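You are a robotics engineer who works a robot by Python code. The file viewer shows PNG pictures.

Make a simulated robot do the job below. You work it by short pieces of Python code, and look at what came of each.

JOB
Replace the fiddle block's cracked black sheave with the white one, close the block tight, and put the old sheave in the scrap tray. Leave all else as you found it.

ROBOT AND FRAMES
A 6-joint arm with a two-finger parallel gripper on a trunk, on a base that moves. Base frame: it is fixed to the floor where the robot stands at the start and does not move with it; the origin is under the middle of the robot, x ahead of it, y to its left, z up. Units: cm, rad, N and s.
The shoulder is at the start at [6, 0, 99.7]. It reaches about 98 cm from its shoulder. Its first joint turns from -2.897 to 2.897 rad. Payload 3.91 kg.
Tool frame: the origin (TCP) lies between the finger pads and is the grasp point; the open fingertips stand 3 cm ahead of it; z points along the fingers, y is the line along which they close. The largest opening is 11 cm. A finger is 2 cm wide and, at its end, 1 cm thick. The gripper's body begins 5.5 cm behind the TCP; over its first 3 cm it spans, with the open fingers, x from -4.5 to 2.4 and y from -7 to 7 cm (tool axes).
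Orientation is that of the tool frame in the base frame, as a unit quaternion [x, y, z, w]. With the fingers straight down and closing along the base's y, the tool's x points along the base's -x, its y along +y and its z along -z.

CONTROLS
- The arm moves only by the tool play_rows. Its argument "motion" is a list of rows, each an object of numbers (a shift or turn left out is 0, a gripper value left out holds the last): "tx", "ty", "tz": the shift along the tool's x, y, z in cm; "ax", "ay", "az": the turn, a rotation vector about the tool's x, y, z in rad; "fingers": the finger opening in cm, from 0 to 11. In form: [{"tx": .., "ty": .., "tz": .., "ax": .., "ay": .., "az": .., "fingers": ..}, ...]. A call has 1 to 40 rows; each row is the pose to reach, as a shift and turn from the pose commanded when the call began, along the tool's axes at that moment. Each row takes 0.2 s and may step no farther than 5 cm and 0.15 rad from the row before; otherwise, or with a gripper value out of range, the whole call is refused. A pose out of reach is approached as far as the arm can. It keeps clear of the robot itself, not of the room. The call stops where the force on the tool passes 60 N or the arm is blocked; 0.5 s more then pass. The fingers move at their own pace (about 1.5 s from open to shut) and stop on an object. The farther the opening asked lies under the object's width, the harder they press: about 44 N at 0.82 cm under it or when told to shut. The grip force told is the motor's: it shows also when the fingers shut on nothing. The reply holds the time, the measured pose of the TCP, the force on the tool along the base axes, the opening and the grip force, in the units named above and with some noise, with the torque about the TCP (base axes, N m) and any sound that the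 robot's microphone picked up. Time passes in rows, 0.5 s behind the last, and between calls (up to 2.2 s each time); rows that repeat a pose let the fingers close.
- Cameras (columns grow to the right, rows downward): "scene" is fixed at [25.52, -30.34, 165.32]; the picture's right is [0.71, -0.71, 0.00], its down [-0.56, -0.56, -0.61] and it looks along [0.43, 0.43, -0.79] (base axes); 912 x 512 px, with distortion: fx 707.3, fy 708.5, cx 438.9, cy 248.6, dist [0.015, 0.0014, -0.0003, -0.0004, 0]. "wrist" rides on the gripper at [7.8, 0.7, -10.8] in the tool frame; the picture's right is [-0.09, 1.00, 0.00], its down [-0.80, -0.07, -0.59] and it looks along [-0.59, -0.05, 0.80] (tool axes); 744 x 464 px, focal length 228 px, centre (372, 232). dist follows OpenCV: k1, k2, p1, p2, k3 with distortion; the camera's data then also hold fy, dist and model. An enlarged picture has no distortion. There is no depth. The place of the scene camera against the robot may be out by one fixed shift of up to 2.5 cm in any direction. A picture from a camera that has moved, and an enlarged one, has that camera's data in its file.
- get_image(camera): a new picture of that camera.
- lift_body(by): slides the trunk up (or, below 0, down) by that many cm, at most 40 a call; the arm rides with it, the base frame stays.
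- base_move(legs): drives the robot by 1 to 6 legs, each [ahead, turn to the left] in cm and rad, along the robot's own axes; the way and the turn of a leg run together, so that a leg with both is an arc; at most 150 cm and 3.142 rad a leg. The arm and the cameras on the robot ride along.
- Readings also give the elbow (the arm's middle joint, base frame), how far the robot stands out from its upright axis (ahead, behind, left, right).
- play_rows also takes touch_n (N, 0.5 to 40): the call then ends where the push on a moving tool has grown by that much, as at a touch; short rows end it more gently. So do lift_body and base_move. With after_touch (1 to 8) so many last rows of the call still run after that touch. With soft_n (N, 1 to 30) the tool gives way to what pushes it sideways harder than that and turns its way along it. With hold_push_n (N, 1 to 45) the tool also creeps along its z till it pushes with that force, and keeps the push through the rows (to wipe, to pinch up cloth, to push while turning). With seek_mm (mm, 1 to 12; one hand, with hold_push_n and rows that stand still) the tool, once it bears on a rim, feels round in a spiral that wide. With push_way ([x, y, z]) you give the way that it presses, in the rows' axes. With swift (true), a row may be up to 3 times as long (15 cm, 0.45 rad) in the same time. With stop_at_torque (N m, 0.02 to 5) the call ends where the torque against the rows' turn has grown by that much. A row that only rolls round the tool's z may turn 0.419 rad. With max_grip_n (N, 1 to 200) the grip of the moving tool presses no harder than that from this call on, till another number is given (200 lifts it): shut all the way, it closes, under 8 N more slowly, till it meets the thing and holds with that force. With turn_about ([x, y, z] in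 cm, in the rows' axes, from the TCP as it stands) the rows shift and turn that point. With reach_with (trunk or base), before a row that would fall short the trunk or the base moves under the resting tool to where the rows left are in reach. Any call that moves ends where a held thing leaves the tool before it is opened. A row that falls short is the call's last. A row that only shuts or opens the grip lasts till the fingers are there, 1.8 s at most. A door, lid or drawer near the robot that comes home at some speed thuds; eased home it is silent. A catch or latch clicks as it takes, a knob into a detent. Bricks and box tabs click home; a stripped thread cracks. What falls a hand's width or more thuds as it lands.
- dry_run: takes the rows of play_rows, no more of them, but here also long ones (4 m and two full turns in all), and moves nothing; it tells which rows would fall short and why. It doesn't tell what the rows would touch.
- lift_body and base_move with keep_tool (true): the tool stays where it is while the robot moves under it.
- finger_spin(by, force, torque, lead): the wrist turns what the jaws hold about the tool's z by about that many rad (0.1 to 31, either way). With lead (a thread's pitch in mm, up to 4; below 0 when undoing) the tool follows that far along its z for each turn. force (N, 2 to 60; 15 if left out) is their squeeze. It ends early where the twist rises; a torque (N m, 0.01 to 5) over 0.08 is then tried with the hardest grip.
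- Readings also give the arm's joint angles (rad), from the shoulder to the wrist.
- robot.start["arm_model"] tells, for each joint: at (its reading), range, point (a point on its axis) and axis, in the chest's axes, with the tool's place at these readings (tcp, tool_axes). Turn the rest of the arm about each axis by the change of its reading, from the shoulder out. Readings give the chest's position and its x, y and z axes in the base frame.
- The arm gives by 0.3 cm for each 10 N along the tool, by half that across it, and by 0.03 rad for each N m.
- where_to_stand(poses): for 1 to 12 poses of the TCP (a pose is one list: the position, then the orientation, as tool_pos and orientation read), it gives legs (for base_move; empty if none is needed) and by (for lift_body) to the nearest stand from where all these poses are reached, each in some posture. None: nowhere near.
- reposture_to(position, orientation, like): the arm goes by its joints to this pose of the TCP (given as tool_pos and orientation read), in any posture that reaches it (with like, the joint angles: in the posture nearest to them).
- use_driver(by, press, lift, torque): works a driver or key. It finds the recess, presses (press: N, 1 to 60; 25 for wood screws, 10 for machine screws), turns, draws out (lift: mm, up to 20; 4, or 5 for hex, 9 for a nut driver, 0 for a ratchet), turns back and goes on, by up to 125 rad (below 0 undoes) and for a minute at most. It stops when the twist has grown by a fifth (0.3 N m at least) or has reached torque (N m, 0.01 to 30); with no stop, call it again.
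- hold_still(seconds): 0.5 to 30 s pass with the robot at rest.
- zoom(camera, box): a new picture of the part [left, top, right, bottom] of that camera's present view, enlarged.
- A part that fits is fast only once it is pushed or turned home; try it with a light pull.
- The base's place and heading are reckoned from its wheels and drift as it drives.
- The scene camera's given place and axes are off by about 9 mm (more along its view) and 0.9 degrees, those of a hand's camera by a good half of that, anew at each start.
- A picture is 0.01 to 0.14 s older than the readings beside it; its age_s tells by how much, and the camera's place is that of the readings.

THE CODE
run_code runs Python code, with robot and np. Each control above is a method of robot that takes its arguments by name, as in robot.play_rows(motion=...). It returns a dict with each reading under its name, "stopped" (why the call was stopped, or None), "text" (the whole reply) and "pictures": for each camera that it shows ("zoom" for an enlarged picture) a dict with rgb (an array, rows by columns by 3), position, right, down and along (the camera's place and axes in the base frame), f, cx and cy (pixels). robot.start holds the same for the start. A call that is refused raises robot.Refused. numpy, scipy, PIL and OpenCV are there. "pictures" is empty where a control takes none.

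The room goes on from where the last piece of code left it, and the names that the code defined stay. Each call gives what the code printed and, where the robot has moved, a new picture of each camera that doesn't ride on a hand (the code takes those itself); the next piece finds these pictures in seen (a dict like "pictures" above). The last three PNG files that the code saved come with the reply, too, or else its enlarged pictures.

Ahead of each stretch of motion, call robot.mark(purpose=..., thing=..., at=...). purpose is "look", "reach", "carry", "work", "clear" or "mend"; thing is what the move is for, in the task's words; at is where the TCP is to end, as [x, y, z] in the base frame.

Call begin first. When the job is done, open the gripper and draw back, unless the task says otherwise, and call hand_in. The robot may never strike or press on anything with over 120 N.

Request:
begin()

```text
The code runs in /workdir/runs/start0.
clock: 0.0
tool_pos: [41.43, -28.51, 107.51]
orientation: [0.001, 1.0, 0.0, -0.002]
wrist_force: [-0.4, -0.7, -0.6]
wrist_torque: [0.0, -0.02, 0.01]
gripper_width: 10.99
grasp_force: 0.1
joint angles: [0.675, 0.15, 0.0, 1.81, 0.0, 1.182, -0.675]
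elbow: [13.53, -6.26, 138.59]
trunk travel left (down, up): [-42.2, 18.8]
robot x, y, heading: [-0.28, -0.14, 0.004]
stands out: [46.9, 26.0, 26.3, 35.4]
chest position: [0.04, -0.03, 99.82]
chest axes: [[1.0, 0.0001, -0.0001], [-0.0001, 1.0, 0.0], [0.0001, 0.0, 1.0]]
at 0 s; pictures: scene
```

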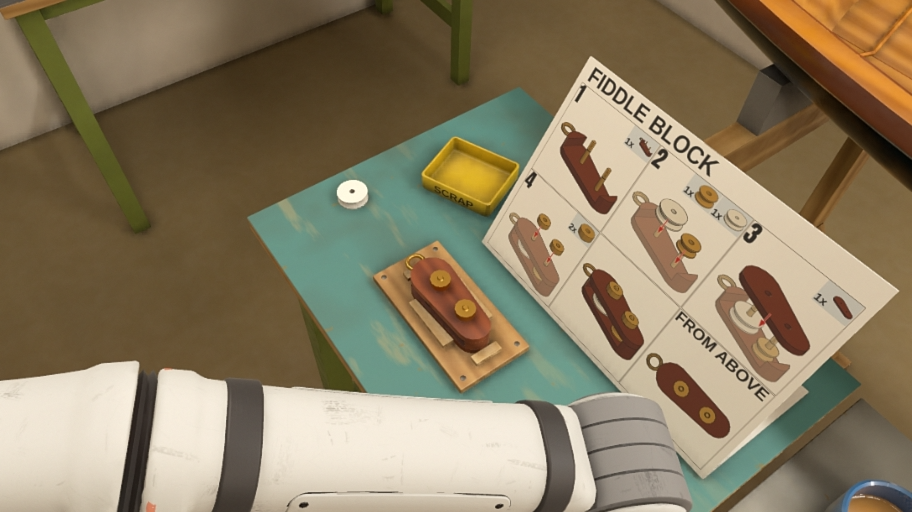

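```python
from PIL import Image
def save(p,name):
    Image.fromarray(p['rgb'] if isinstance(p,dict) else p).save(name)
print(robot.start.keys())
print(robot.start['arm_model'])
p=robot.start['pictures']['scene']; print({k:v for k,v in p.items() if k!='rgb'})
z1=robot.zoom(camera='scene',box=[360,225,550,400])['pictures']['zoom']; save(z1,'z1.png')
z2=robot.zoom(camera='scene',box=[470,50,760,310])['pictures']['zoom']; save(z2,'z2.png')
z3=robot.zoom(camera='scene',box=[560,210,900,480])['pictures']['zoom']; save(z3,'z3.png')
print({k:v for k,v in z1.items() if k!='rgb'}, z1['rgb'].shape)
```

```text
dict_keys(['stopped', 'text', 'clock', 'tool_pos', 'orientation', 'wrist_force', 'wrist_torque', 'gripper_width', 'grasp_force', 'joint angles', 'elbow', 'trunk travel left (down, up)', 'robot x, y, heading', 'stands out', 'chest position', 'chest axes', 'pictures', 'arm_model'])
{'at': [0.67614, 0.15062, 0.0, 1.81026, -0.00017, 1.18072, -0.67632], 'range': [[-2.86234, 2.86234], [-1.46608, 2.05949], [0.0, 0.0], [0.03491, 2.56563], [-2.86234, 2.86234], [-2.00713, 2.00713], [-3.00197, 3.00197]], 'point': [[5.99, 0.0, -15.98], [5.99, 0.0, 0.02], [7.4, -1.13, 11.88], [13.59, -6.09, 39.0], [23.25, -13.85, 37.99], [41.4, -28.41, 28.42], [41.4, -28.41, 21.42]], 'axis': [[0.0001, 0.0, -1.0], [0.6258, 0.78, 0.0], [0.0, 0.0, 0.0], [0.6258, 0.78, 0.0], [0.7214, -0.5788, -0.3803], [0.6258, 0.78, 0.0], [0.0, 0.0, -1.0]], 'slides': [False, False, False, False, False, False, False], 'tcp': [41.4, -28.41, 7.92], 'tool_axes': [[-1.0, -0.0001, 0.0], [-0.0001, 1.0, 0.0], [0.0, 0.0, -1.0]]}
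{'position': array([ 25.52, -30.34, 165.32]), 'right': array([ 0.7073, -0.7069,  0.    ]), 'down': array([-0.5607, -0.5611, -0.6089]), 'along': array([ 0.4304,  0.4307, -0.7932]), 'f': 707.3, 'cx': 438.9, 'cy': 248.6, 'fy': 708.5, 'dist': array([ 0.015 ,  0.0014, -0.0003, -0.0004,  0.    ]), 'model': 'radial', 'age_s': 0.093}
{'position': array([ 25.52, -30.34, 165.32]), 'right': array([ 0.7073, -0.7069,  0.    ]), 'down': array([-0.5607, -0.5611, -0.6089]), 'along': array([ 0.4304,  0.4307, -0.7932]), 'f': 2080.3, 'cx': 408.5, 'cy': 69.3, 'age_s': 0.093} (514, 912, 3)
at 0 s; pictures: z1.png, z2.png, z3.png
```

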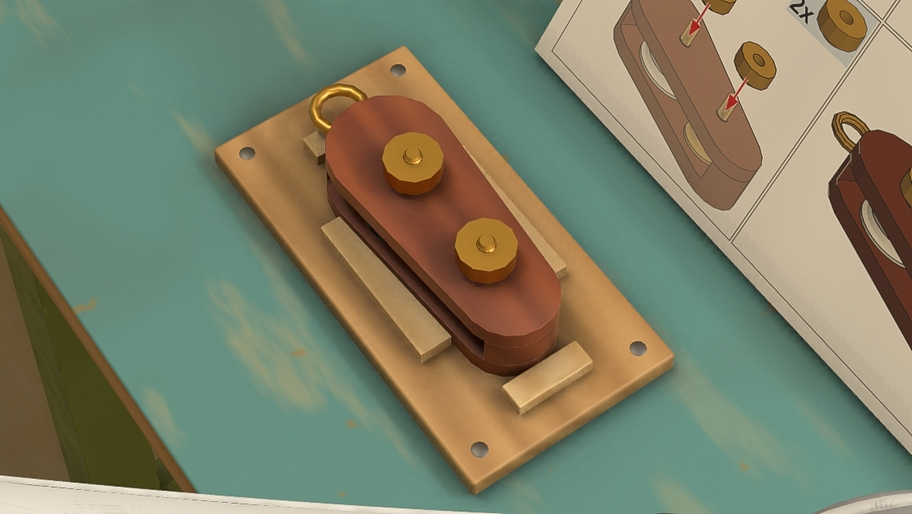

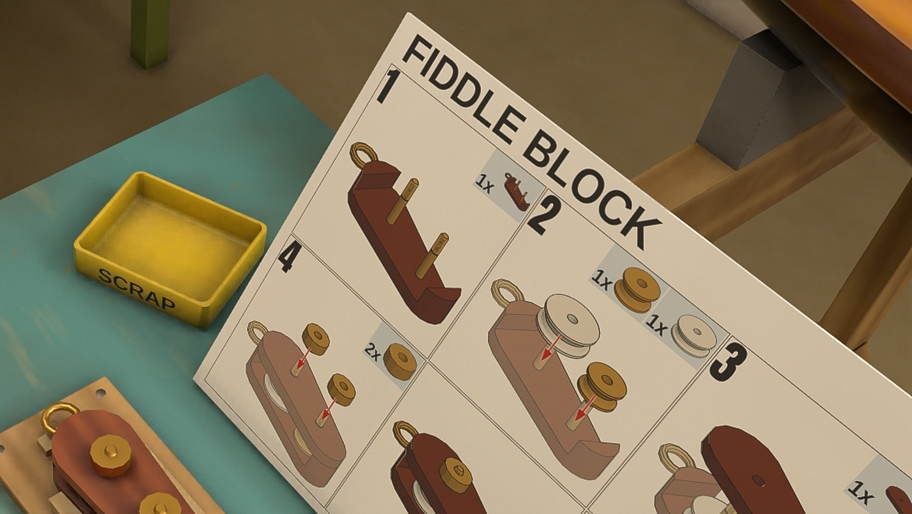

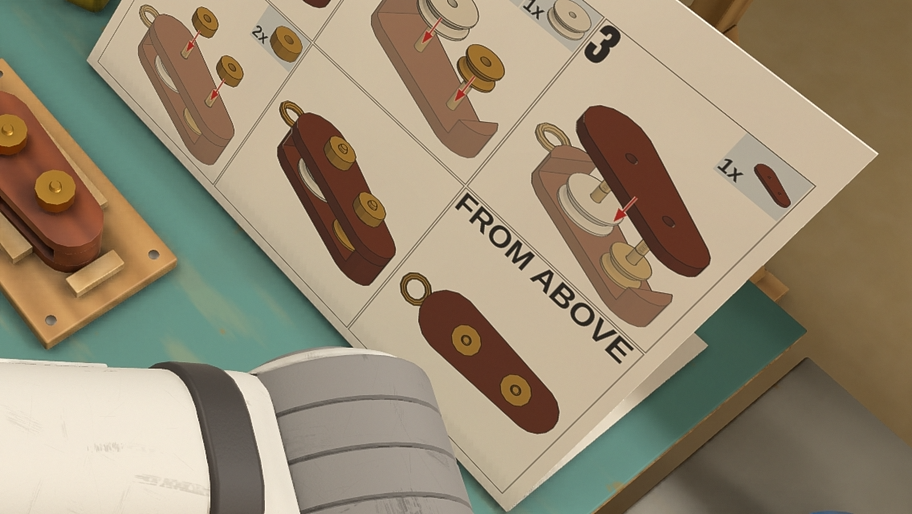

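```python
z4=robot.zoom(camera='scene',box=[385,245,537,365])['pictures']['zoom']; save(z4,'z1.png')
z5=robot.zoom(camera='scene',box=[300,150,452,235])['pictures']['zoom']; save(z5,'z2.png')
r=robot.get_image(camera='wrist'); w0=r['pictures']['wrist']; save(w0,'z3.png')
print({k:v for k,v in w0.items() if k!='rgb'})
for z in (z4,z5): print({k:v for k,v in z.items() if k!='rgb'})
print(r['text'])
```

```text
{'position': array([ 33.72, -27.78, 118.48]), 'right': array([8.830e-02, 9.961e-01, 6.000e-04]), 'down': array([ 0.8007, -0.0713,  0.5948]), 'along': array([ 0.5925, -0.0521, -0.8039]), 'f': 227.9, 'cx': 372.0, 'cy': 232.0, 'age_s': 0.024}
{'position': array([ 25.52, -30.34, 165.32]), 'right': array([ 0.7073, -0.7069,  0.    ]), 'down': array([-0.5607, -0.5611, -0.6089]), 'along': array([ 0.4304,  0.4307, -0.7932]), 'f': 3033.2, 'cx': 361.2, 'cy': 15.3, 'age_s': 0.093}
{'position': array([ 25.52, -30.34, 165.32]), 'right': array([ 0.7073, -0.7069,  0.    ]), 'down': array([-0.5607, -0.5611, -0.6089]), 'along': array([ 0.4304,  0.4307, -0.7932]), 'f': 4245.5, 'cx': 833.1, 'cy': 592.8, 'age_s': 0.093}
taken
at 0 s; pictures: z1.png, z2.png, z3.png
```

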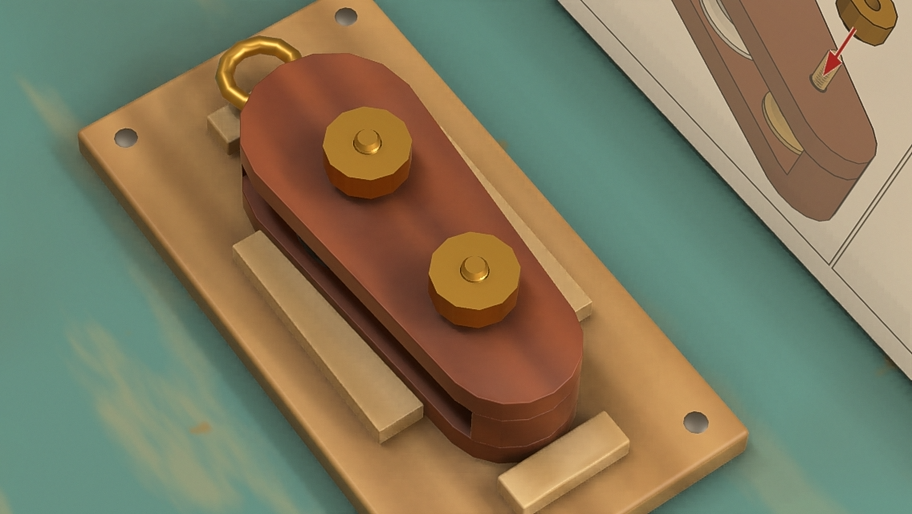

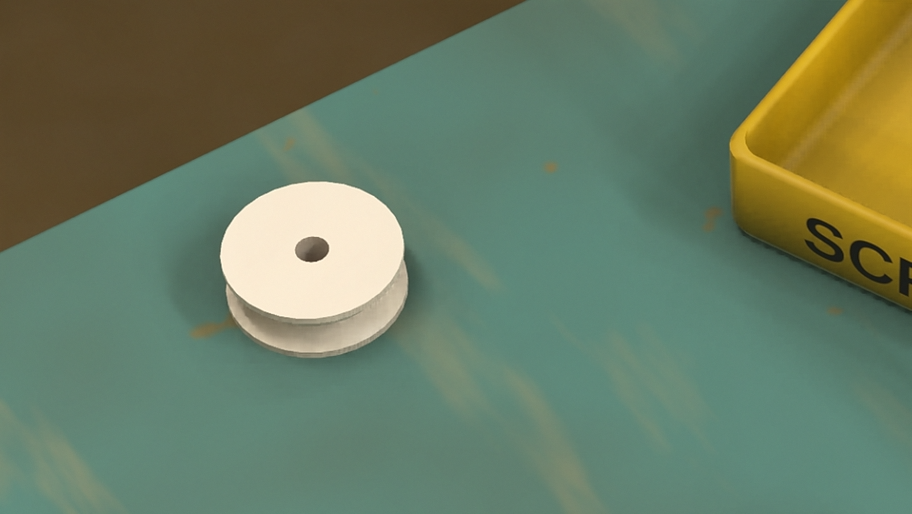

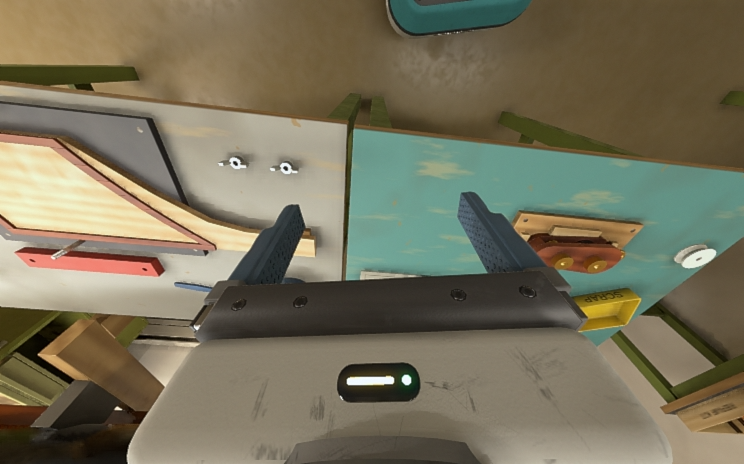

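```python
wz1=robot.zoom(camera='wrist',box=[505,195,660,295])['pictures']['zoom']; save(wz1,'z1.png')
wz2=robot.zoom(camera='wrist',box=[570,230,744,340])['pictures']['zoom']; save(wz2,'z2.png')
z6=robot.zoom(camera='scene',box=[400,125,552,225])['pictures']['zoom']; save(z6,'z3.png')
for z in (wz1,wz2,z6): print({k:v for k,v in z.items() if k!='rgb'}, z['rgb'].shape)
```

```text
{'position': array([ 33.72, -27.78, 118.48]), 'right': array([8.830e-02, 9.961e-01, 6.000e-04]), 'down': array([ 0.8007, -0.0713,  0.5948]), 'along': array([ 0.5925, -0.0521, -0.8039]), 'f': 1057.3, 'cx': -604.7, 'cy': 171.7, 'age_s': 0.024} (464, 744, 3)
{'position': array([ 33.72, -27.78, 118.48]), 'right': array([8.830e-02, 9.961e-01, 6.000e-04]), 'down': array([ 0.8007, -0.0713,  0.5948]), 'along': array([ 0.5925, -0.0521, -0.8039]), 'f': 961.2, 'cx': -825.2, 'cy': 8.4, 'age_s': 0.024} (464, 744, 3)
{'position': array([ 25.52, -30.34, 165.32]), 'right': array([ 0.7073, -0.7069,  0.    ]), 'down': array([-0.5607, -0.5611, -0.6089]), 'along': array([ 0.4304,  0.4307, -0.7932]), 'f': 3640.9, 'cx': 264.9, 'cy': 634.7, 'age_s': 0.093} (514, 912, 3)
at 0 s; pictures: z1.png, z2.png, z3.png
```

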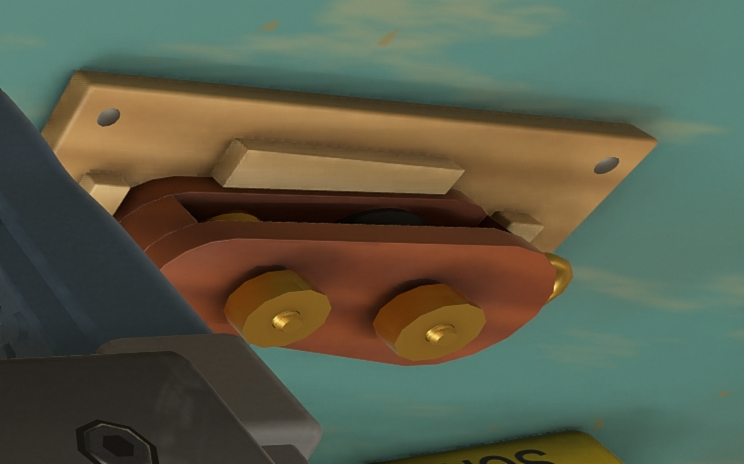

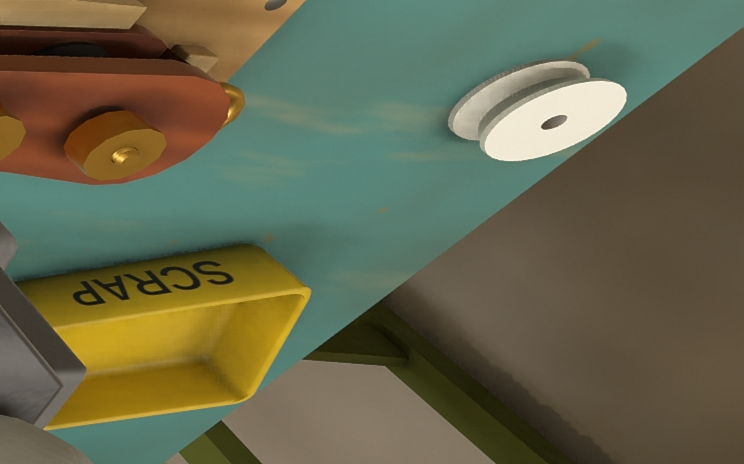

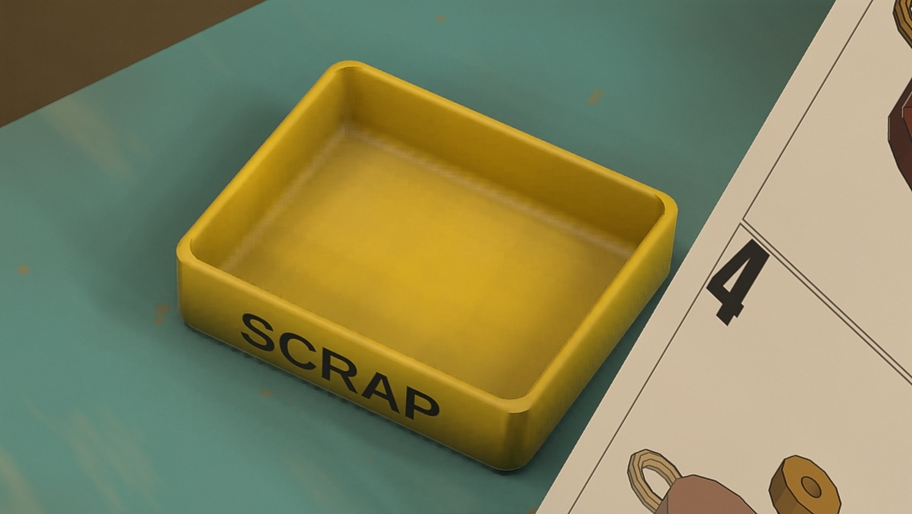

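```python
import cv2
from scipy.spatial.transform import Rotation as Rot
np.set_printoptions(precision=3,suppress=True)
def ray(p,u,v):
    if 'dist' in p and p['dist'] is not None:
        K=np.array([[p['f'],0,p['cx']],[0,p.get('fy',p['f']),p['cy']],[0,0,1.]])
        x,y=cv2.undistortPoints(np.array([[[u,v]]],float),K,np.array(p['dist']))[0,0]
    else:
        x=(u-p['cx'])/p['f']; y=(v-p['cy'])/p['f']
    d=np.array(p['along'])+x*np.array(p['right'])+y*np.array(p['down'])
    return np.array(p['position'],float), d/np.linalg.norm(d)
def tri(*obs):
    A=np.zeros((3,3));b=np.zeros(3);rs=[]
    for p,u,v in obs:
        o,d=ray(p,u,v); M=np.eye(3)-np.outer(d,d); A+=M;b+=M@o; rs.append((o,M))
    X=np.linalg.solve(A,b)
    return X,[round(float(np.linalg.norm(M@(X-o))),2) for o,M in rs]
def onz(p,u,v,z):
    o,d=ray(p,u,v); return o+d*(z-o[2])/d[2]
def proj(p,X):
    d=np.array(X)-p['position']; z=d@p['along']
    return np.array([p['cx']+p['f']*(d@p['right'])/z,p['cy']+p['f']*(d@p['down'])/z])
print('pinA(ring)',tri((z4,367,139),(wz1,438,335)))
print('pinB',tri((z4,475,265),(wz1,284,321)))
print('hole1',tri((z1,247,153),(wz1,606,165)))
print('hole2',tri((z1,479.5,450),(wz1,108,117)))
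print('white',tri((z5,312,249),(wz2,553.5,122)))
print('tray corner',tri((z6,182,250),(wz2,307,290)))
print('spot',tri((z6,23,270),(wz2,383,211)))
print('spot',tri((z1,298,353),(wz1,387,39)))
print('spot',tri((z1,352,424),(wz1,270,26)))
```

```text
pinA(ring) (array([62.017,  5.299, 93.06 ]), [0.46, 0.46])
pinB (array([61.192,  0.157, 92.798]), [0.45, 0.45])
hole1 (array([59.143, 13.144, 88.245]), [0.39, 0.39])
hole2 (array([56.095, -4.421, 87.489]), [0.37, 0.37])
white (array([65.803, 27.108, 89.154]), [0.49, 0.49])
tray corner (array([74.506, 21.24 , 90.605]), [0.53, 0.53])
spot (array([72.45 , 25.779, 87.973]), [0.56, 0.56])
spot (array([54.274,  4.722, 86.575]), [0.35, 0.35])
spot (array([53.579,  0.707, 86.354]), [0.31, 0.31])
at 0 s; pictures: none, as the robot has not moved
```

```python
for i in range(4):
    r=robot.get_image(camera='wrist'); q=r['pictures']['wrist']; print(q['position'],q['along'],q['right'],[k for k in r.keys()])
s0=robot.start['pictures']['scene']
for nm,uv in dict(cardL=(484,242),cardR=(703,478),tabNL=(248,217),tabFL=(520,88),tabFR=(860,383),tabN=(362,390),c1=(373,278),c2=(437,241),c3=(529,346),c4=(461,390)).items():
    print(nm,onz(s0,*uv,86.5))
# card top, assuming it leans straight back
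a=onz(s0,484,242,86.5);b=onz(s0,703,478,86.5);e=(b-a)/np.linalg.norm(b-a)
for base,uv in ((a,(590,56)),(b,(898,291))):
    o,d=ray(s0,*uv); t=((base-o)@e)/(d@e); print('top',o+t*d)
f1=robot.zoom(camera='wrist',box=[220,180,340,300])['pictures']['zoom']; save(f1,'z1.png')
f2=robot.zoom(camera='wrist',box=[440,175,560,295])['pictures']['zoom']; save(f2,'z2.png')
print({k:v for k,v in f1.items() if k!='rgb'},{k:v for k,v in f2.items() if k!='rgb'})
```

```text
[ 33.72 -27.78 118.48] [ 0.593 -0.052 -0.804] [0.088 0.996 0.001] ['stopped', 'text', 'taken', 'pictures']
[ 33.72 -27.78 118.48] [ 0.593 -0.052 -0.804] [0.088 0.996 0.001] ['stopped', 'text', 'taken', 'pictures']
[ 33.72 -27.78 118.48] [ 0.593 -0.052 -0.804] [0.088 0.996 0.001] ['stopped', 'text', 'taken', 'pictures']
[ 33.72 -27.78 118.48] [ 0.593 -0.052 -0.804] [0.088 0.996 0.001] ['stopped', 'text', 'taken', 'pictures']
cardL [73.633  8.778 86.5  ]
cardR [ 66.35  -31.423  86.5  ]
tabNL [52.758 36.144 86.5  ]
tabFL [102.303  27.002  86.5  ]
tabFR [ 90.048 -38.492  86.5  ]
tabN [46.352  3.749 86.5  ]
c1 [58.383 15.237 86.5  ]
c2 [69.056 13.607 86.5  ]
c3 [65.377 -6.65  86.5  ]
c4 [54.874 -4.775 86.5  ]
top [ 87.609   6.247 112.154]
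top [ 81.864 -34.233 110.558]
{'position': array([ 33.72, -27.78, 118.48]), 'right': array([0.088, 0.996, 0.001]), 'down': array([ 0.801, -0.071,  0.595]), 'along': array([ 0.593, -0.052, -0.804]), 'f': 881.1, 'cx': 727.7, 'cy': 201.1, 'age_s': 0.024} {'position': array([ 33.72, -27.78, 118.48]), 'right': array([0.088, 0.996, 0.001]), 'down': array([ 0.801, -0.071,  0.595]), 'along': array([ 0.593, -0.052, -0.804]), 'f': 881.1, 'cx': -122.9, 'cy': 220.4, 'age_s': 0.024}
at 0 s; pictures: z1.png, z2.png
```

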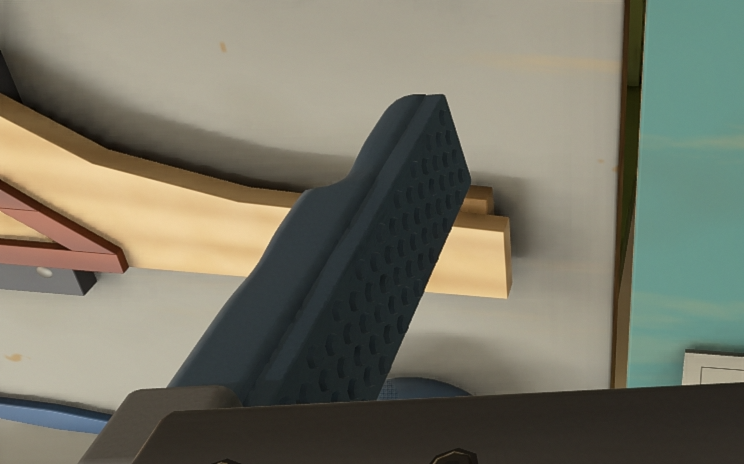

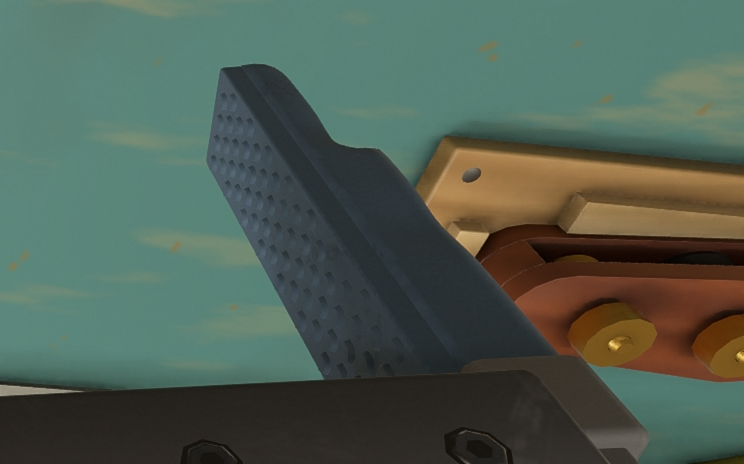

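```python
R0=np.diag([-1.,1,-1]); T0=np.array([41.44,-28.44,107.70])
print('cam in tool',R0.T@(w0['position']-T0), R0.T@w0['right'],R0.T@w0['down'],R0.T@w0['along'])
for p,uv,y in ((f1,(443,95),-5.5),(f1,(471,180),-5.5),(f2,(221,68),5.5),(f2,(207,160),5.5)):
    o,d=ray(p,*uv); o=np.array([7.8,.7,-10.8]); d=R0.T@d
    print(o+d*(y-o[1])/d[1], o+d*(3-o[2])/d[2])
print(robot.where_to_stand(poses=[[62,5,95,0,1,0,0],[66,27,90,0,1,0,0],[80,17,93,0,1,0,0],[55,-15,90,0,1,0,0],[80,17,102,0,1,0,0]])['text'])
```

```text
cam in tool [  7.72   0.66 -10.78] [-0.088  0.996 -0.001] [-0.801 -0.071 -0.595] [-0.593 -0.052  0.804]
[-0.134 -5.5    4.06 ] [ 0.432 -5.058  3.   ]
[-2.168 -5.5    4.096] [-1.435 -5.044  3.   ]
[1.082 5.5   1.668] [0.364 6.013 3.   ]
[-0.609  5.5    1.643] [-1.526  6.023  3.   ]
legs: [[0.0, 0.464], [16.77, 0.0], [0.0, -0.464]]
by: 10.0
at 0 s; pictures: scene
```

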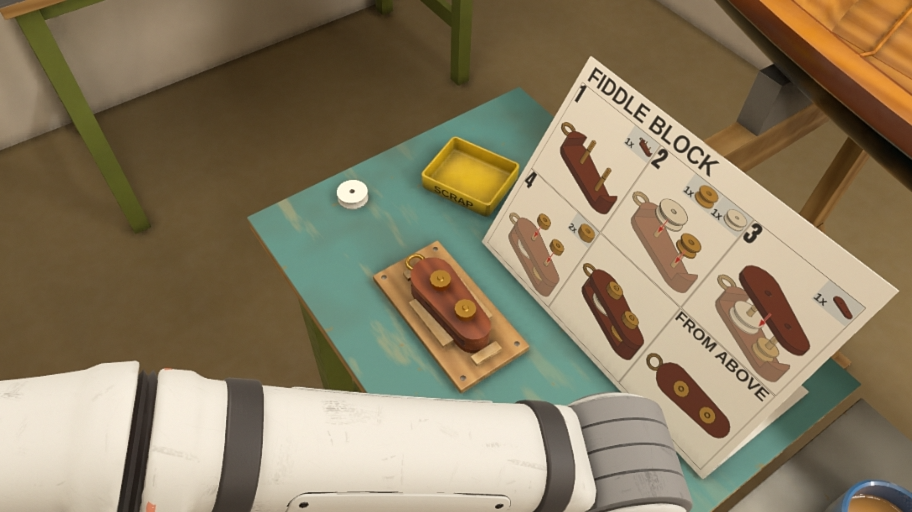

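```python
from scipy.spatial.transform import Slerp
def Rz(a): return Rot.from_rotvec([0,0,a]).as_matrix()
def Rd(yaw): return Rz(yaw)@R0
class S: pass
S.p=T0.copy(); S.R=R0.copy(); S.f=11.0; S.log=[]
def show(r):
    print({k:r.get(k) for k in ('stopped','clock','tool_pos','orientation','wrist_force','wrist_torque','gripper_width','grasp_force','joint angles','chest position')})
def path(wps,blend=3.0,v=16.,w=0.55,nmin=3):
    # wps: list of (pos,R,fingers); rounded corners, eased speed
    P=[S.p]+[np.array(a[0],float) for a in wps]; Rs=[S.R]; F=[S.f]
    for a in wps:
        Rs.append(Rs[-1] if a[1] is None else a[1]); F.append(F[-1] if a[2] is None else a[2])
    rv=[Rot.from_matrix(S.R.T@R).as_rotvec() for R in Rs]
    Q=np.array([np.r_[p,r_,f] for p,r_,f in zip(P,rv,F)])
    pts=[Q[0]]
    for i in range(1,len(Q)-1):
        l0=np.linalg.norm(Q[i,:3]-Q[i-1,:3])+1e-9; l1=np.linalg.norm(Q[i+1,:3]-Q[i,:3])+1e-9
        b=blend[i-1] if np.ndim(blend) else blend
        a0=Q[i]+(Q[i-1]-Q[i])*min(b/l0,.5 if i>1 else 1); a1=Q[i]+(Q[i+1]-Q[i])*min(b/l1,.5 if i<len(Q)-2 else 1)
        for t in np.linspace(0,1,15): pts.append((1-t)**2*a0+2*t*(1-t)*Q[i]+t*t*a1)
    pts.append(Q[-1]); pts=np.array(pts); d=np.diff(pts,axis=0)
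    dt=np.maximum(np.linalg.norm(d[:,:3],axis=1)/v,np.linalg.norm(d[:,3:6],axis=1)/w)+1e-9
    s=np.r_[0,np.cumsum(dt)]; n=max(nmin,int(np.ceil(s[-1]/0.2))+2); n=min(n,40)
    wt=np.ones(n); 
    if n>=5: wt[0]=wt[-1]=.3; wt[1]=wt[-2]=.72
    elif n>=3: wt[0]=wt[-1]=.55
    u=np.cumsum(wt)/wt.sum()*s[-1]
    X=np.array([np.interp(u,s,pts[:,k]) for k in range(7)]).T
    rows=[]
    for x in X:
        t=S.R.T@(x[:3]-S.p)
        rows.append(dict(tx=float(t[0]),ty=float(t[1]),tz=float(t[2]),ax=float(x[3]),ay=float(x[4]),az=float(x[5]),fingers=float(np.clip(x[6],0,11))))
    return rows,P[-1],Rs[-1],F[-1]
def sync(r):
    S.p=np.array(r['tool_pos'],float); S.R=Rot.from_quat(r['orientation']).as_matrix()
def go(wps,blend=3.0,v=16.,w=0.55,nmin=3,hold=0,**kw):
    rows,p,R,f=path(wps,blend,v,w,nmin)
    if all(a[2] is None for a in wps):
        for x in rows: x.pop('fingers')
    rows+= [dict(rows[-1]) for _ in range(hold)]
    r=robot.play_rows(motion=rows,**kw); S.last=r
    S.p,S.R,S.f=p,R,f
    if r['stopped']: print('STOP',r['text']); sync(r)
    show(r); print('cmd',S.p)
    return r
views=[]
def look(name=None,box=None):
    q=robot.get_image(camera='wrist')['pictures']['wrist']
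    q['cmd']=(S.p.copy(),S.R.copy()); q['meas']=(np.array(S.last['tool_pos']),np.array(S.last['orientation'])); q['w']=S.last['gripper_width']
    views.append(q)
    if name: save(q,name)
    return q
def wzoom(box,name):
    z=robot.zoom(camera='wrist',box=[int(b) for b in box])['pictures']['zoom']; save(z,name); return z
def szoom(box,name):
    z=robot.zoom(camera='scene',box=[int(b) for b in box])['pictures']['zoom']; save(z,name); return z
for uv in ((180,250),(345,62),(677,200),(515,410)): print('tray',onz(z6,*uv,89.7))
tgt=[60.5,0.3,102]
rows,*_=path([(tgt,Rd(-0.17),6.0)])
print(robot.dry_run(motion=rows)['text'])
robot.mark(purpose='reach',thing="the fiddle block's first nut",at=tgt)
r=go([(tgt,Rd(-0.17),6.0)])
w1=look('z1.png')
print({k:v for k,v in w1.items() if k!='rgb'})
```

```text
tray [74.61  22.207 89.7  ]
tray [83.437 24.243 89.7  ]
tray [86.121 13.498 89.7  ]
tray [76.918 11.369 89.7  ]
every row is in reach
{'stopped': None, 'clock': 3.1, 'tool_pos': [60.48, 0.38, 101.88], 'orientation': [0.082, 0.997, 0.0, 0.002], 'wrist_force': [0.1, 0.0, 0.1], 'wrist_torque': [-0.02, -0.01, 0.01], 'gripper_width': 6.08, 'grasp_force': 0.0, 'joint angles': [-0.009, 0.407, 0.0, 1.607, -0.003, 1.124, 0.176], 'chest position': [0.04, -0.03, 99.82]}
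cmd [ 60.5   0.3 102. ]
{'position': array([ 52.76,   2.36, 112.68]), 'right': array([ 0.252,  0.968, -0.002]), 'down': array([ 0.776, -0.201,  0.598]), 'along': array([ 0.578, -0.152, -0.801]), 'f': 227.9, 'cx': 372.0, 'cy': 232.0, 'age_s': 0.034, 'cmd': (array([ 60.5,   0.3, 102. ]), array([[-0.986,  0.169,  0.   ],
       [ 0.169,  0.986,  0.   ],
       [ 0.   ,  0.   , -1.   ]])), 'meas': (array([ 60.48,   0.38, 101.88]), array([0.082, 0.997, 0.   , 0.002])), 'w': 6.08}
at 3 s; pictures: scene, z1.png
```

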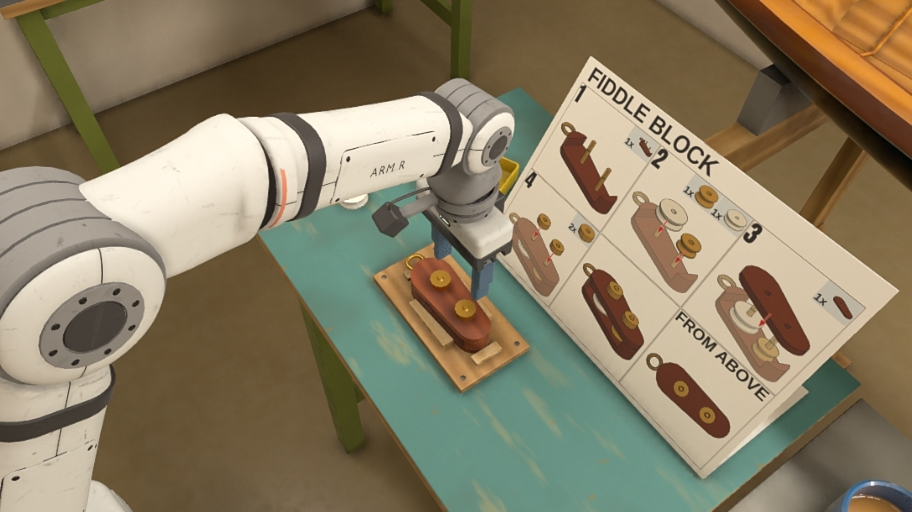

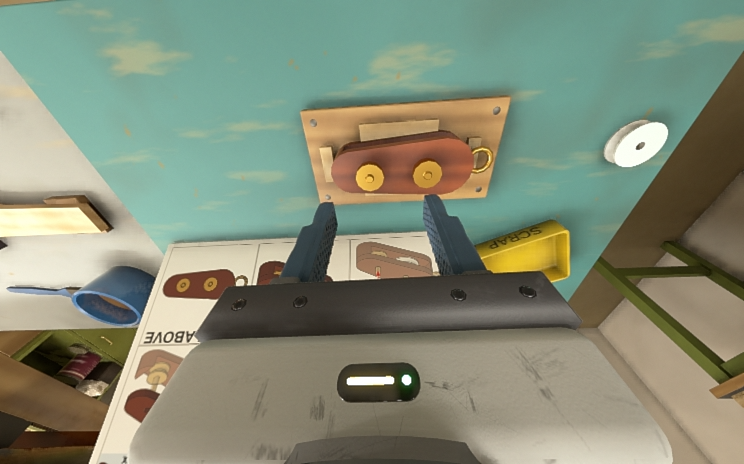

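```python
a1=wzoom([290,85,520,225],'z1.png')
a2=wzoom([320,140,450,225],'z2.png')
a3=szoom([385,225,537,335],'z3.png')
for z in (a1,a2,a3): print({k:v for k,v in z.items() if k!='rgb'})
```

```text
{'position': array([ 52.76,   2.36, 112.68]), 'right': array([ 0.252,  0.968, -0.002]), 'down': array([ 0.776, -0.201,  0.598]), 'along': array([ 0.578, -0.152, -0.801]), 'f': 737.1, 'cx': 265.3, 'cy': 481.1, 'age_s': 0.034}
{'position': array([ 52.76,   2.36, 112.68]), 'right': array([ 0.252,  0.968, -0.002]), 'down': array([ 0.776, -0.201,  0.598]), 'along': array([ 0.578, -0.152, -0.801]), 'f': 1243.9, 'cx': 301.0, 'cy': 502.2, 'age_s': 0.034}
{'position': array([ 25.52, -30.34, 165.32]), 'right': array([ 0.707, -0.707,  0.   ]), 'down': array([-0.561, -0.561, -0.609]), 'along': array([ 0.43 ,  0.431, -0.793]), 'f': 3308.2, 'cx': 352.6, 'cy': 110.3, 'age_s': 0.07}
at 3 s; pictures: z1.png, z2.png, z3.png
```

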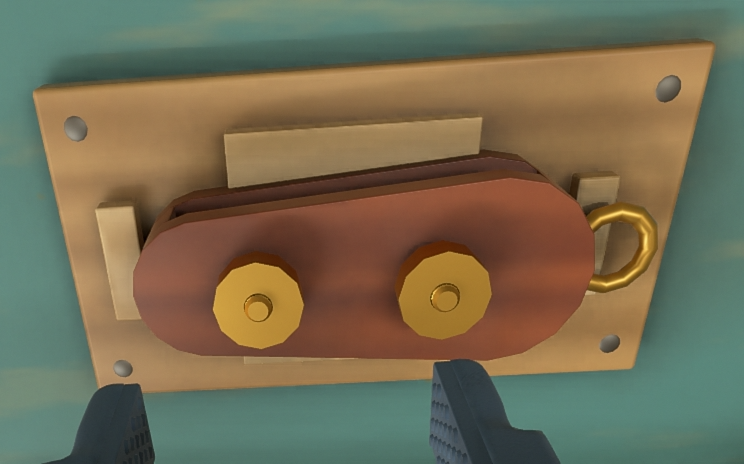

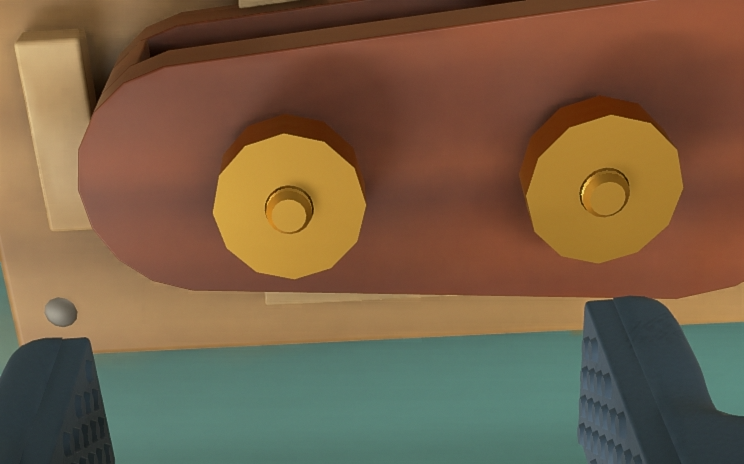

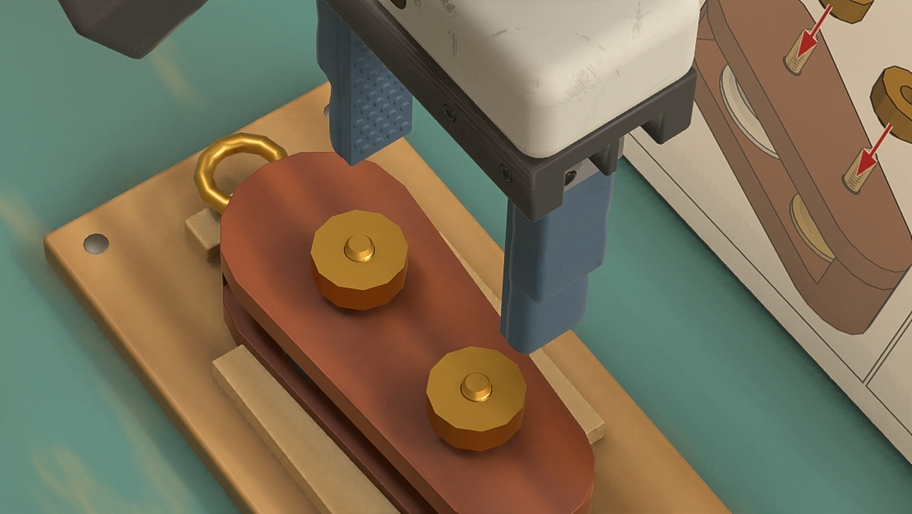

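```python
a4=wzoom([540,105,700,235],'z1.png')
a5=wzoom([270,30,470,130],'z2.png')
a6=szoom([350,310,580,470],'z3.png')
```

```text
at 3 s; pictures: z1.png, z2.png, z3.png
```

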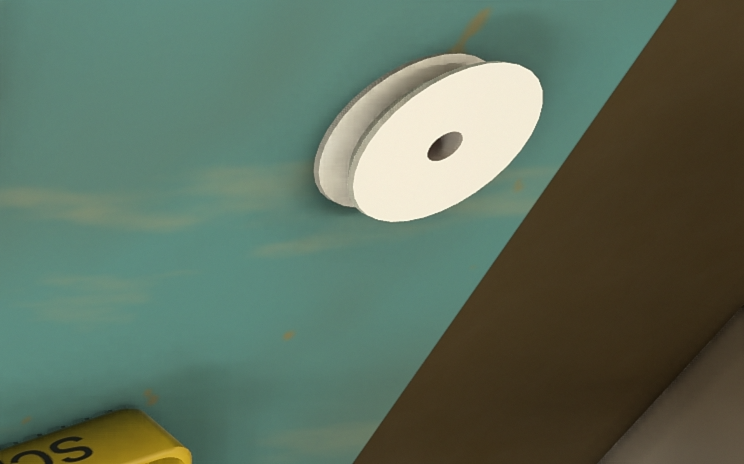

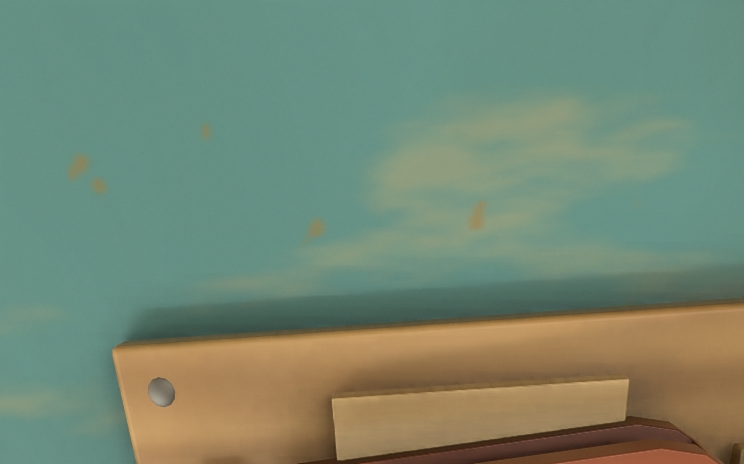

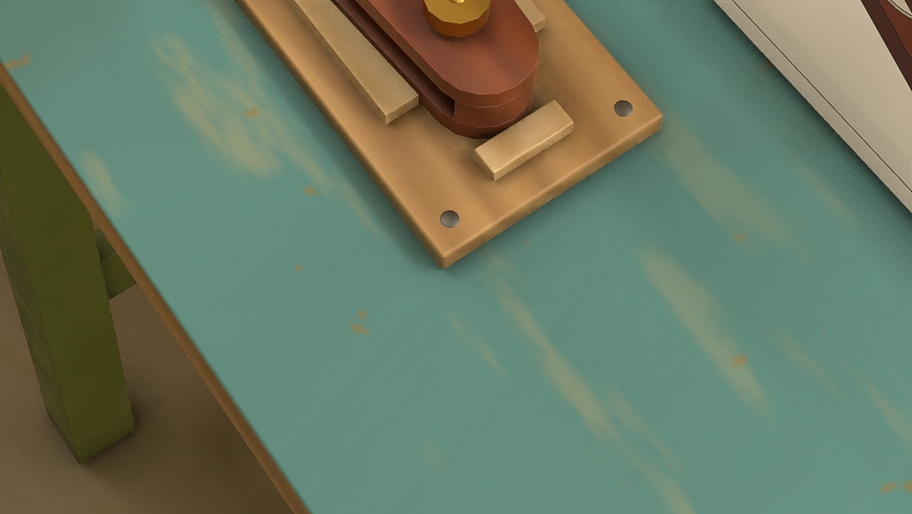

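```python
from scipy.optimize import least_squares
aa,tt=0.088,0.639
Mr=np.array([-np.sin(aa),np.cos(aa),0]); hh=np.array([-np.cos(aa),-np.sin(aa),0])
MR=np.c_[Mr,hh*np.cos(tt)+np.array([0,0,-np.sin(tt)]),hh*np.sin(tt)+np.array([0,0,np.cos(tt)])]; Mp=np.array([7.8,.69,-10.8])
def camR(p):
    M=np.c_[p['right'],p['down'],p['along']]; U,_,V=np.linalg.svd(M); return U@V
def isS(p): return abs(p['position'][2]-165.32)<3
def key(p): return tuple(np.round(p['position'],3))
def toolpose(p):
    R=camR(p)@MR.T; return np.array(p['position'])-R@Mp,R
OBS=[];FOBS=[]
def add(n,*o):
    for p,u,v in o: OBS.append((n,p,u,v))
add('pinA',(z4,367,139),(a3,359,244),(wz1,438,335),(a2,607,198))
add('pinB',(z4,475,265),(a3,476,383),(wz1,286,322),(a2,289,216))
add('nutA',(a3,359.5,249),(a2,604.5,191.5),(wz1,436,331))
add('nutB',(a3,476.5,388),(a2,289.5,208.5),(wz1,286,318))
add('h1',(z4,126,138),(wz1,606,165),(a1,668.5,88))
add('h2',(z1,479.5,450),(wz1,108,117),(a1,75.5,128.5))
add('h3',(z4,346,17),(a1,610,343))
add('h4',(z4,696,423),(a1,123,368.5))
add('white',(z5,312,249),(wz2,553.5,122),(a4,445,146))
add('t1',(z6,23,270),(wz2,383,211),(a4,289,336))
add('t2',(a6,253,113),(wz1,387,39),(a5,478,218))
add('t3',(a6,310,191),(wz1,270,26),(a5,317,229))
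add('t4',(a6,359,329),(a5,79,167),(f2,488,46))
add('t5',(a6,362,314),(a5,99,186),(f2,492,58))
add('t6',(a6,299,268),(a5,206,131),(f2,577,44))
add('t7',(a6,739,361),(f2,176,246))
add('t8',(a6,739,238),(f2,232,308))
# (picture,u,v, wrist view giving the tool pose, sign x, y)
FOBS+=[(f1,443,95,w0,1,-5.5),(f1,471,180,w0,-1,-5.5),(f2,221,68,w0,1,5.5),(f2,207,160,w0,-1,5.5),
       (a2,89,338,w1,1,-3.02),(a2,585,302,w1,1,3.02),(a2,578,428,w1,-1,3.02),(a3,352,165,w1,1,3.02),(a3,411,130,w1,-1,3.02)]
class C: pass
def fit(verbose=True):
    names=sorted({o[0] for o in OBS}); vk=sorted({key(o[1]) for o in OBS if not isS(o[1])}|{key(o[3]) for o in FOBS})
    X0=[tri(*[(p,u,v) for n,p,u,v in OBS if n==nm])[0] for nm in names]
    x0=np.r_[np.zeros(12),3.0,0.95,86.5,87.5,0,0,np.zeros(6*len(vk)),np.ravel(X0)]
    o1=18;o2=18+6*len(vk)
    base={}
    for o in OBS: base[key(o[1])]=o[1]
    for o in FOBS: base[key(o[3])]=o[3]; base[key(o[0])]=o[0]
    TP={k:toolpose(base[k]) for k in vk}; SR=camR(s0)
    def poses(x):
        T={};Cm={}; dR=Rot.from_rotvec(x[3:6]).as_matrix()
        for i,k in enumerate(vk):
            d=x[o1+6*i:o1+6*i+6]; tp=TP[k][0]+d[:3]; tR=Rot.from_rotvec(d[3:]).as_matrix()@TP[k][1]
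            T[k]=(tp,tR); Cm[k]=(tp+tR@(Mp+x[:3]),tR@MR@dR,1+x[16])
        for k in base:
            if k not in Cm: Cm[k]=(np.array(k)+x[6:9],SR@Rot.from_rotvec(x[9:12]).as_matrix(),1+x[17])
        return T,Cm
    def pr(Cm,p,u,v,X):
        c,R,fs=Cm[key(p)]; d=R.T@(X-c); sig=(0.3/707 if isS(p) else 0.3/228)
        return [(fs*d[0]/d[2]-(u-p['cx'])/p['f'])/sig,(fs*d[1]/d[2]-(v-p['cy'])/p['f'])/sig]
    def res(x):
        T,Cm=poses(x); X=dict(zip(names,x[o2:].reshape(-1,3))); r=[]
        for n,p,u,v in OBS: r+=pr(Cm,p,u,v,X[n])
        for p,u,v,w,sx,y in FOBS:
            tp,tR=T[key(w)]; r+=[e/1.5 for e in pr(Cm,p,u,v,tp+tR@np.array([sx*x[13],y,x[12]]))]
        for n in names:
            if n[0]=='t': r.append((X[n][2]-x[14])/0.02)
            if n[0]=='h': r.append((X[n][2]-x[15])/0.02)
        r+=list(x[:3]/.4)+list(x[3:6]/.008)+list(x[6:9]/1.5)+list(x[9:12]/.012)+[(x[12]-3)/.05,(x[13]-.97)/.05,x[16]/.004,x[17]/.004]
        d=x[o1:o2].reshape(-1,6); r+=list((d[:,:3]/.05).ravel())+list((d[:,3:]/.002).ravel())
        return np.array(r)
    s=least_squares(res,x0,loss='soft_l1',f_scale=2.0,x_scale='jac'); x=s.x
    sd=np.sqrt(np.diag(np.linalg.inv(s.jac.T@s.jac)))
    C.x=x; C.X=dict(zip(names,x[o2:].reshape(-1,3))); C.T,C.Cm=poses(x)
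    if verbose:
        print('cost',s.cost,'wrist',x[:6],'scene',x[6:12],'misc',x[12:18],sd[12:18]); print(x[o1:o2].reshape(-1,6))
        for i,n in enumerate(names): print(n,C.X[n],sd[o2+3*i:o2+3*i+3])
        rr=s.fun[:2*(len(OBS)+len(FOBS))].reshape(-1,2)
        for i,e in enumerate(rr):
            if np.abs(e).max()>2.5: print('res',i,OBS[i][0] if i<len(OBS) else 'F',e)
def cal(p):
    q=dict(p); x=C.x
    if key(p) in C.Cm: c,R,fs=C.Cm[key(p)]
    elif isS(p): c,R,fs=np.array(p['position'])+x[6:9],camR(p)@Rot.from_rotvec(x[9:12]).as_matrix(),1+x[17]
    else:
        tp,tR=toolpose(p); c,R,fs=tp+tR@(Mp+x[:3]),tR@MR@Rot.from_rotvec(x[3:6]).as_matrix(),1+x[16]
    q.update(position=c,right=R[:,0],down=R[:,1],along=R[:,2],f=p['f']*fs)
    if 'fy' in p: q['fy']=p['fy']*fs
    return q
fit()
print(toolpose(w0)[0],toolpose(w1)[0])
```

```text
cost 21.85030047274095 wrist [ 0.28  -0.332  0.017  0.014 -0.008 -0.009] scene [-0.847 -1.156  1.447 -0.006  0.004  0.007] misc [ 3.001  0.927 85.852 87.033 -0.001 -0.001] [0.05  0.014 0.103 0.105 0.004 0.004]
[[-0.012  0.025 -0.014 -0.001  0.     0.001]
 [ 0.013 -0.024  0.013  0.     0.     0.001]]
h1 [58.827 12.868 87.036] [0.093 0.104 0.107]
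h2 [55.374 -5.353 87.034] [0.085 0.064 0.105]
h3 [67.232 11.262 87.033] [0.116 0.1   0.107]
h4 [63.777 -6.948 87.031] [0.104 0.072 0.106]
nutA [61.734  4.831 91.899] [0.086 0.071 0.11 ]
nutB [60.657 -0.566 91.999] [0.078 0.061 0.103]
pinA [61.789  4.859 92.03 ] [0.087 0.072 0.113]
pinB [60.719 -0.567 92.142] [0.079 0.062 0.105]
t1 [73.018 26.488 85.854] [0.156 0.17  0.105]
t2 [53.677  3.995 85.853] [0.088 0.078 0.104]
t3 [52.856 -0.155 85.85 ] [0.087 0.071 0.104]
t4 [50.086 -5.656 85.848] [0.086 0.066 0.104]
t5 [50.588 -5.33  85.852] [0.086 0.066 0.104]
t6 [50.229 -2.24  85.855] [0.086 0.069 0.104]
t7 [ 59.193 -16.775  85.852] [0.12  0.065 0.104]
t8 [ 63.175 -13.593  85.853] [0.13  0.07  0.105]
white [66.013 27.666 87.325] [0.142 0.208 0.162]
[ 41.499 -28.465 107.664] [ 60.355   0.355 101.898]
at 3 s; pictures: none, as the robot has not moved
```

```python
vB=[(284,133),(323,140),(354,167),(367,205),(358,243),(332,270),(295,279),(256,271),(226,246),(213,209),(220,171),(247,143)]
vA=[(611,114),(650,122),(677,149),(683,186),(669,223),(638,251),(599,263),(560,255),(533,229),(526,193),(539,155),(571,126)]
for vs in (vB,vA):
    P=np.array([onz(cal(a2),*v,91.95) for v in vs]); c=P.mean(0); d=P-c
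    ang=np.arctan2(d[:,1],d[:,0]); print(c,np.linalg.norm(d,axis=1),'vertex angle',np.angle(np.exp(12j*ang).mean())/12)
def drop(p,top,uv):
    o,d=ray(cal(p),*uv); t=((top-o)[:2]@d[:2])/(d[:2]@d[:2]); return (o+t*d)[2]
def crop(p,box,name,k=6):
    im=Image.fromarray(p['rgb']).crop(box); im=im.resize((im.width*k,im.height*k),Image.BICUBIC); im.save(name)
crop(a3,(410,330,550,470),'z1.png')
crop(z4,(420,340,600,480),'z2.png',5)
crop(wz1,(210,255,350,355),'z3.png')
```

```text
[60.667 -0.567 91.95 ] [1.338 1.346 1.34  1.36  1.385 1.409 1.37  1.361 1.357 1.35  1.371 1.365] vertex angle -0.20341774815664745
[61.684  4.82  91.95 ] [1.334 1.338 1.346 1.347 1.359 1.364 1.373 1.368 1.367 1.355 1.355 1.337] vertex angle -0.19481265346657417
at 3 s; pictures: z1.png, z2.png, z3.png
```

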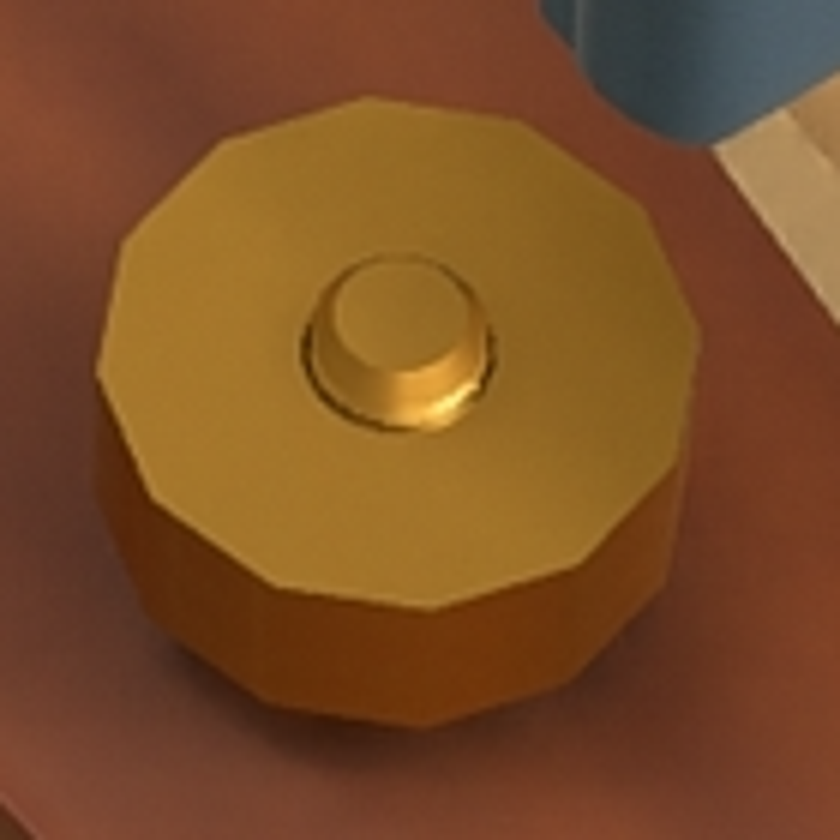

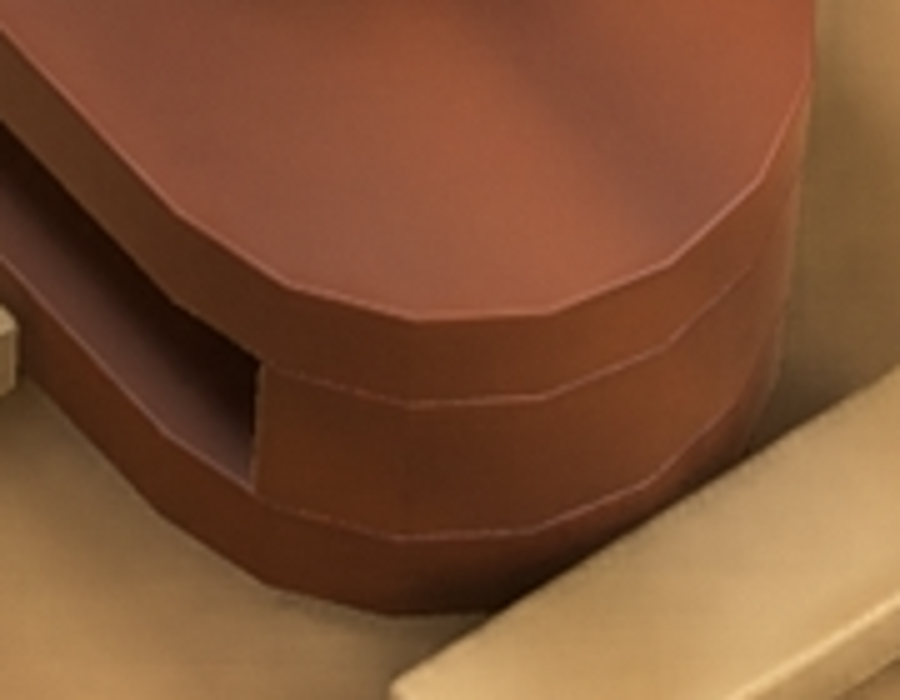

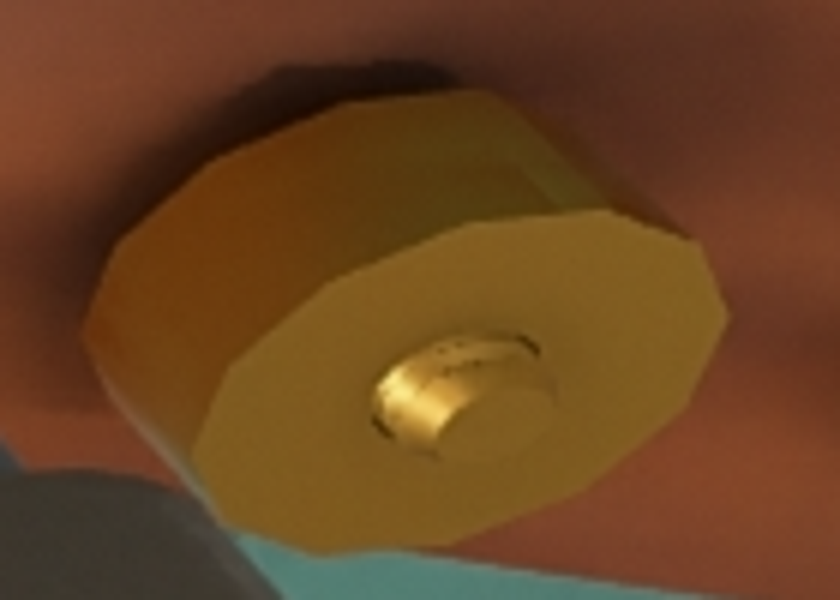

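```python
top=onz(cal(a3),410+432/6,330+609/6,91.95); print('nut bottom',drop(a3,top,(410+426/6,330+729/6)))
bot=onz(cal(z4),420+393/5,340+613/5,87.03); print(bot)
for uv in ((398,538),(412,405),(418,318)): print(drop(z4,bot,(420+uv[0]/5,340+uv[1]/5)))
top=onz(cal(z5),312,319,87.33); print('white bottom',drop(z5,top,(316,358)))
for uv in ((221,255),(404,243),(312,181),(312,319)): print(onz(cal(z5),*uv,87.33))
A=C.X['nutA'];B=C.X['nutB']; print(np.linalg.norm((A-B)[:2]),np.arctan2(-(A-B)[0],(A-B)[1]))
```

```text
nut bottom 90.9356808392304
[58.635 -3.658 87.03 ]
87.93867183799249
89.51934766960784
90.52649796830751
white bottom 85.85250199112157
[64.302 29.145 87.33 ]
[67.781 26.179 87.33 ]
[67.554 29.413 87.33 ]
[64.504 25.928 87.33 ]
5.504111551002861 -0.19694912696293812
at 3 s; pictures: none, as the robot has not moved
```

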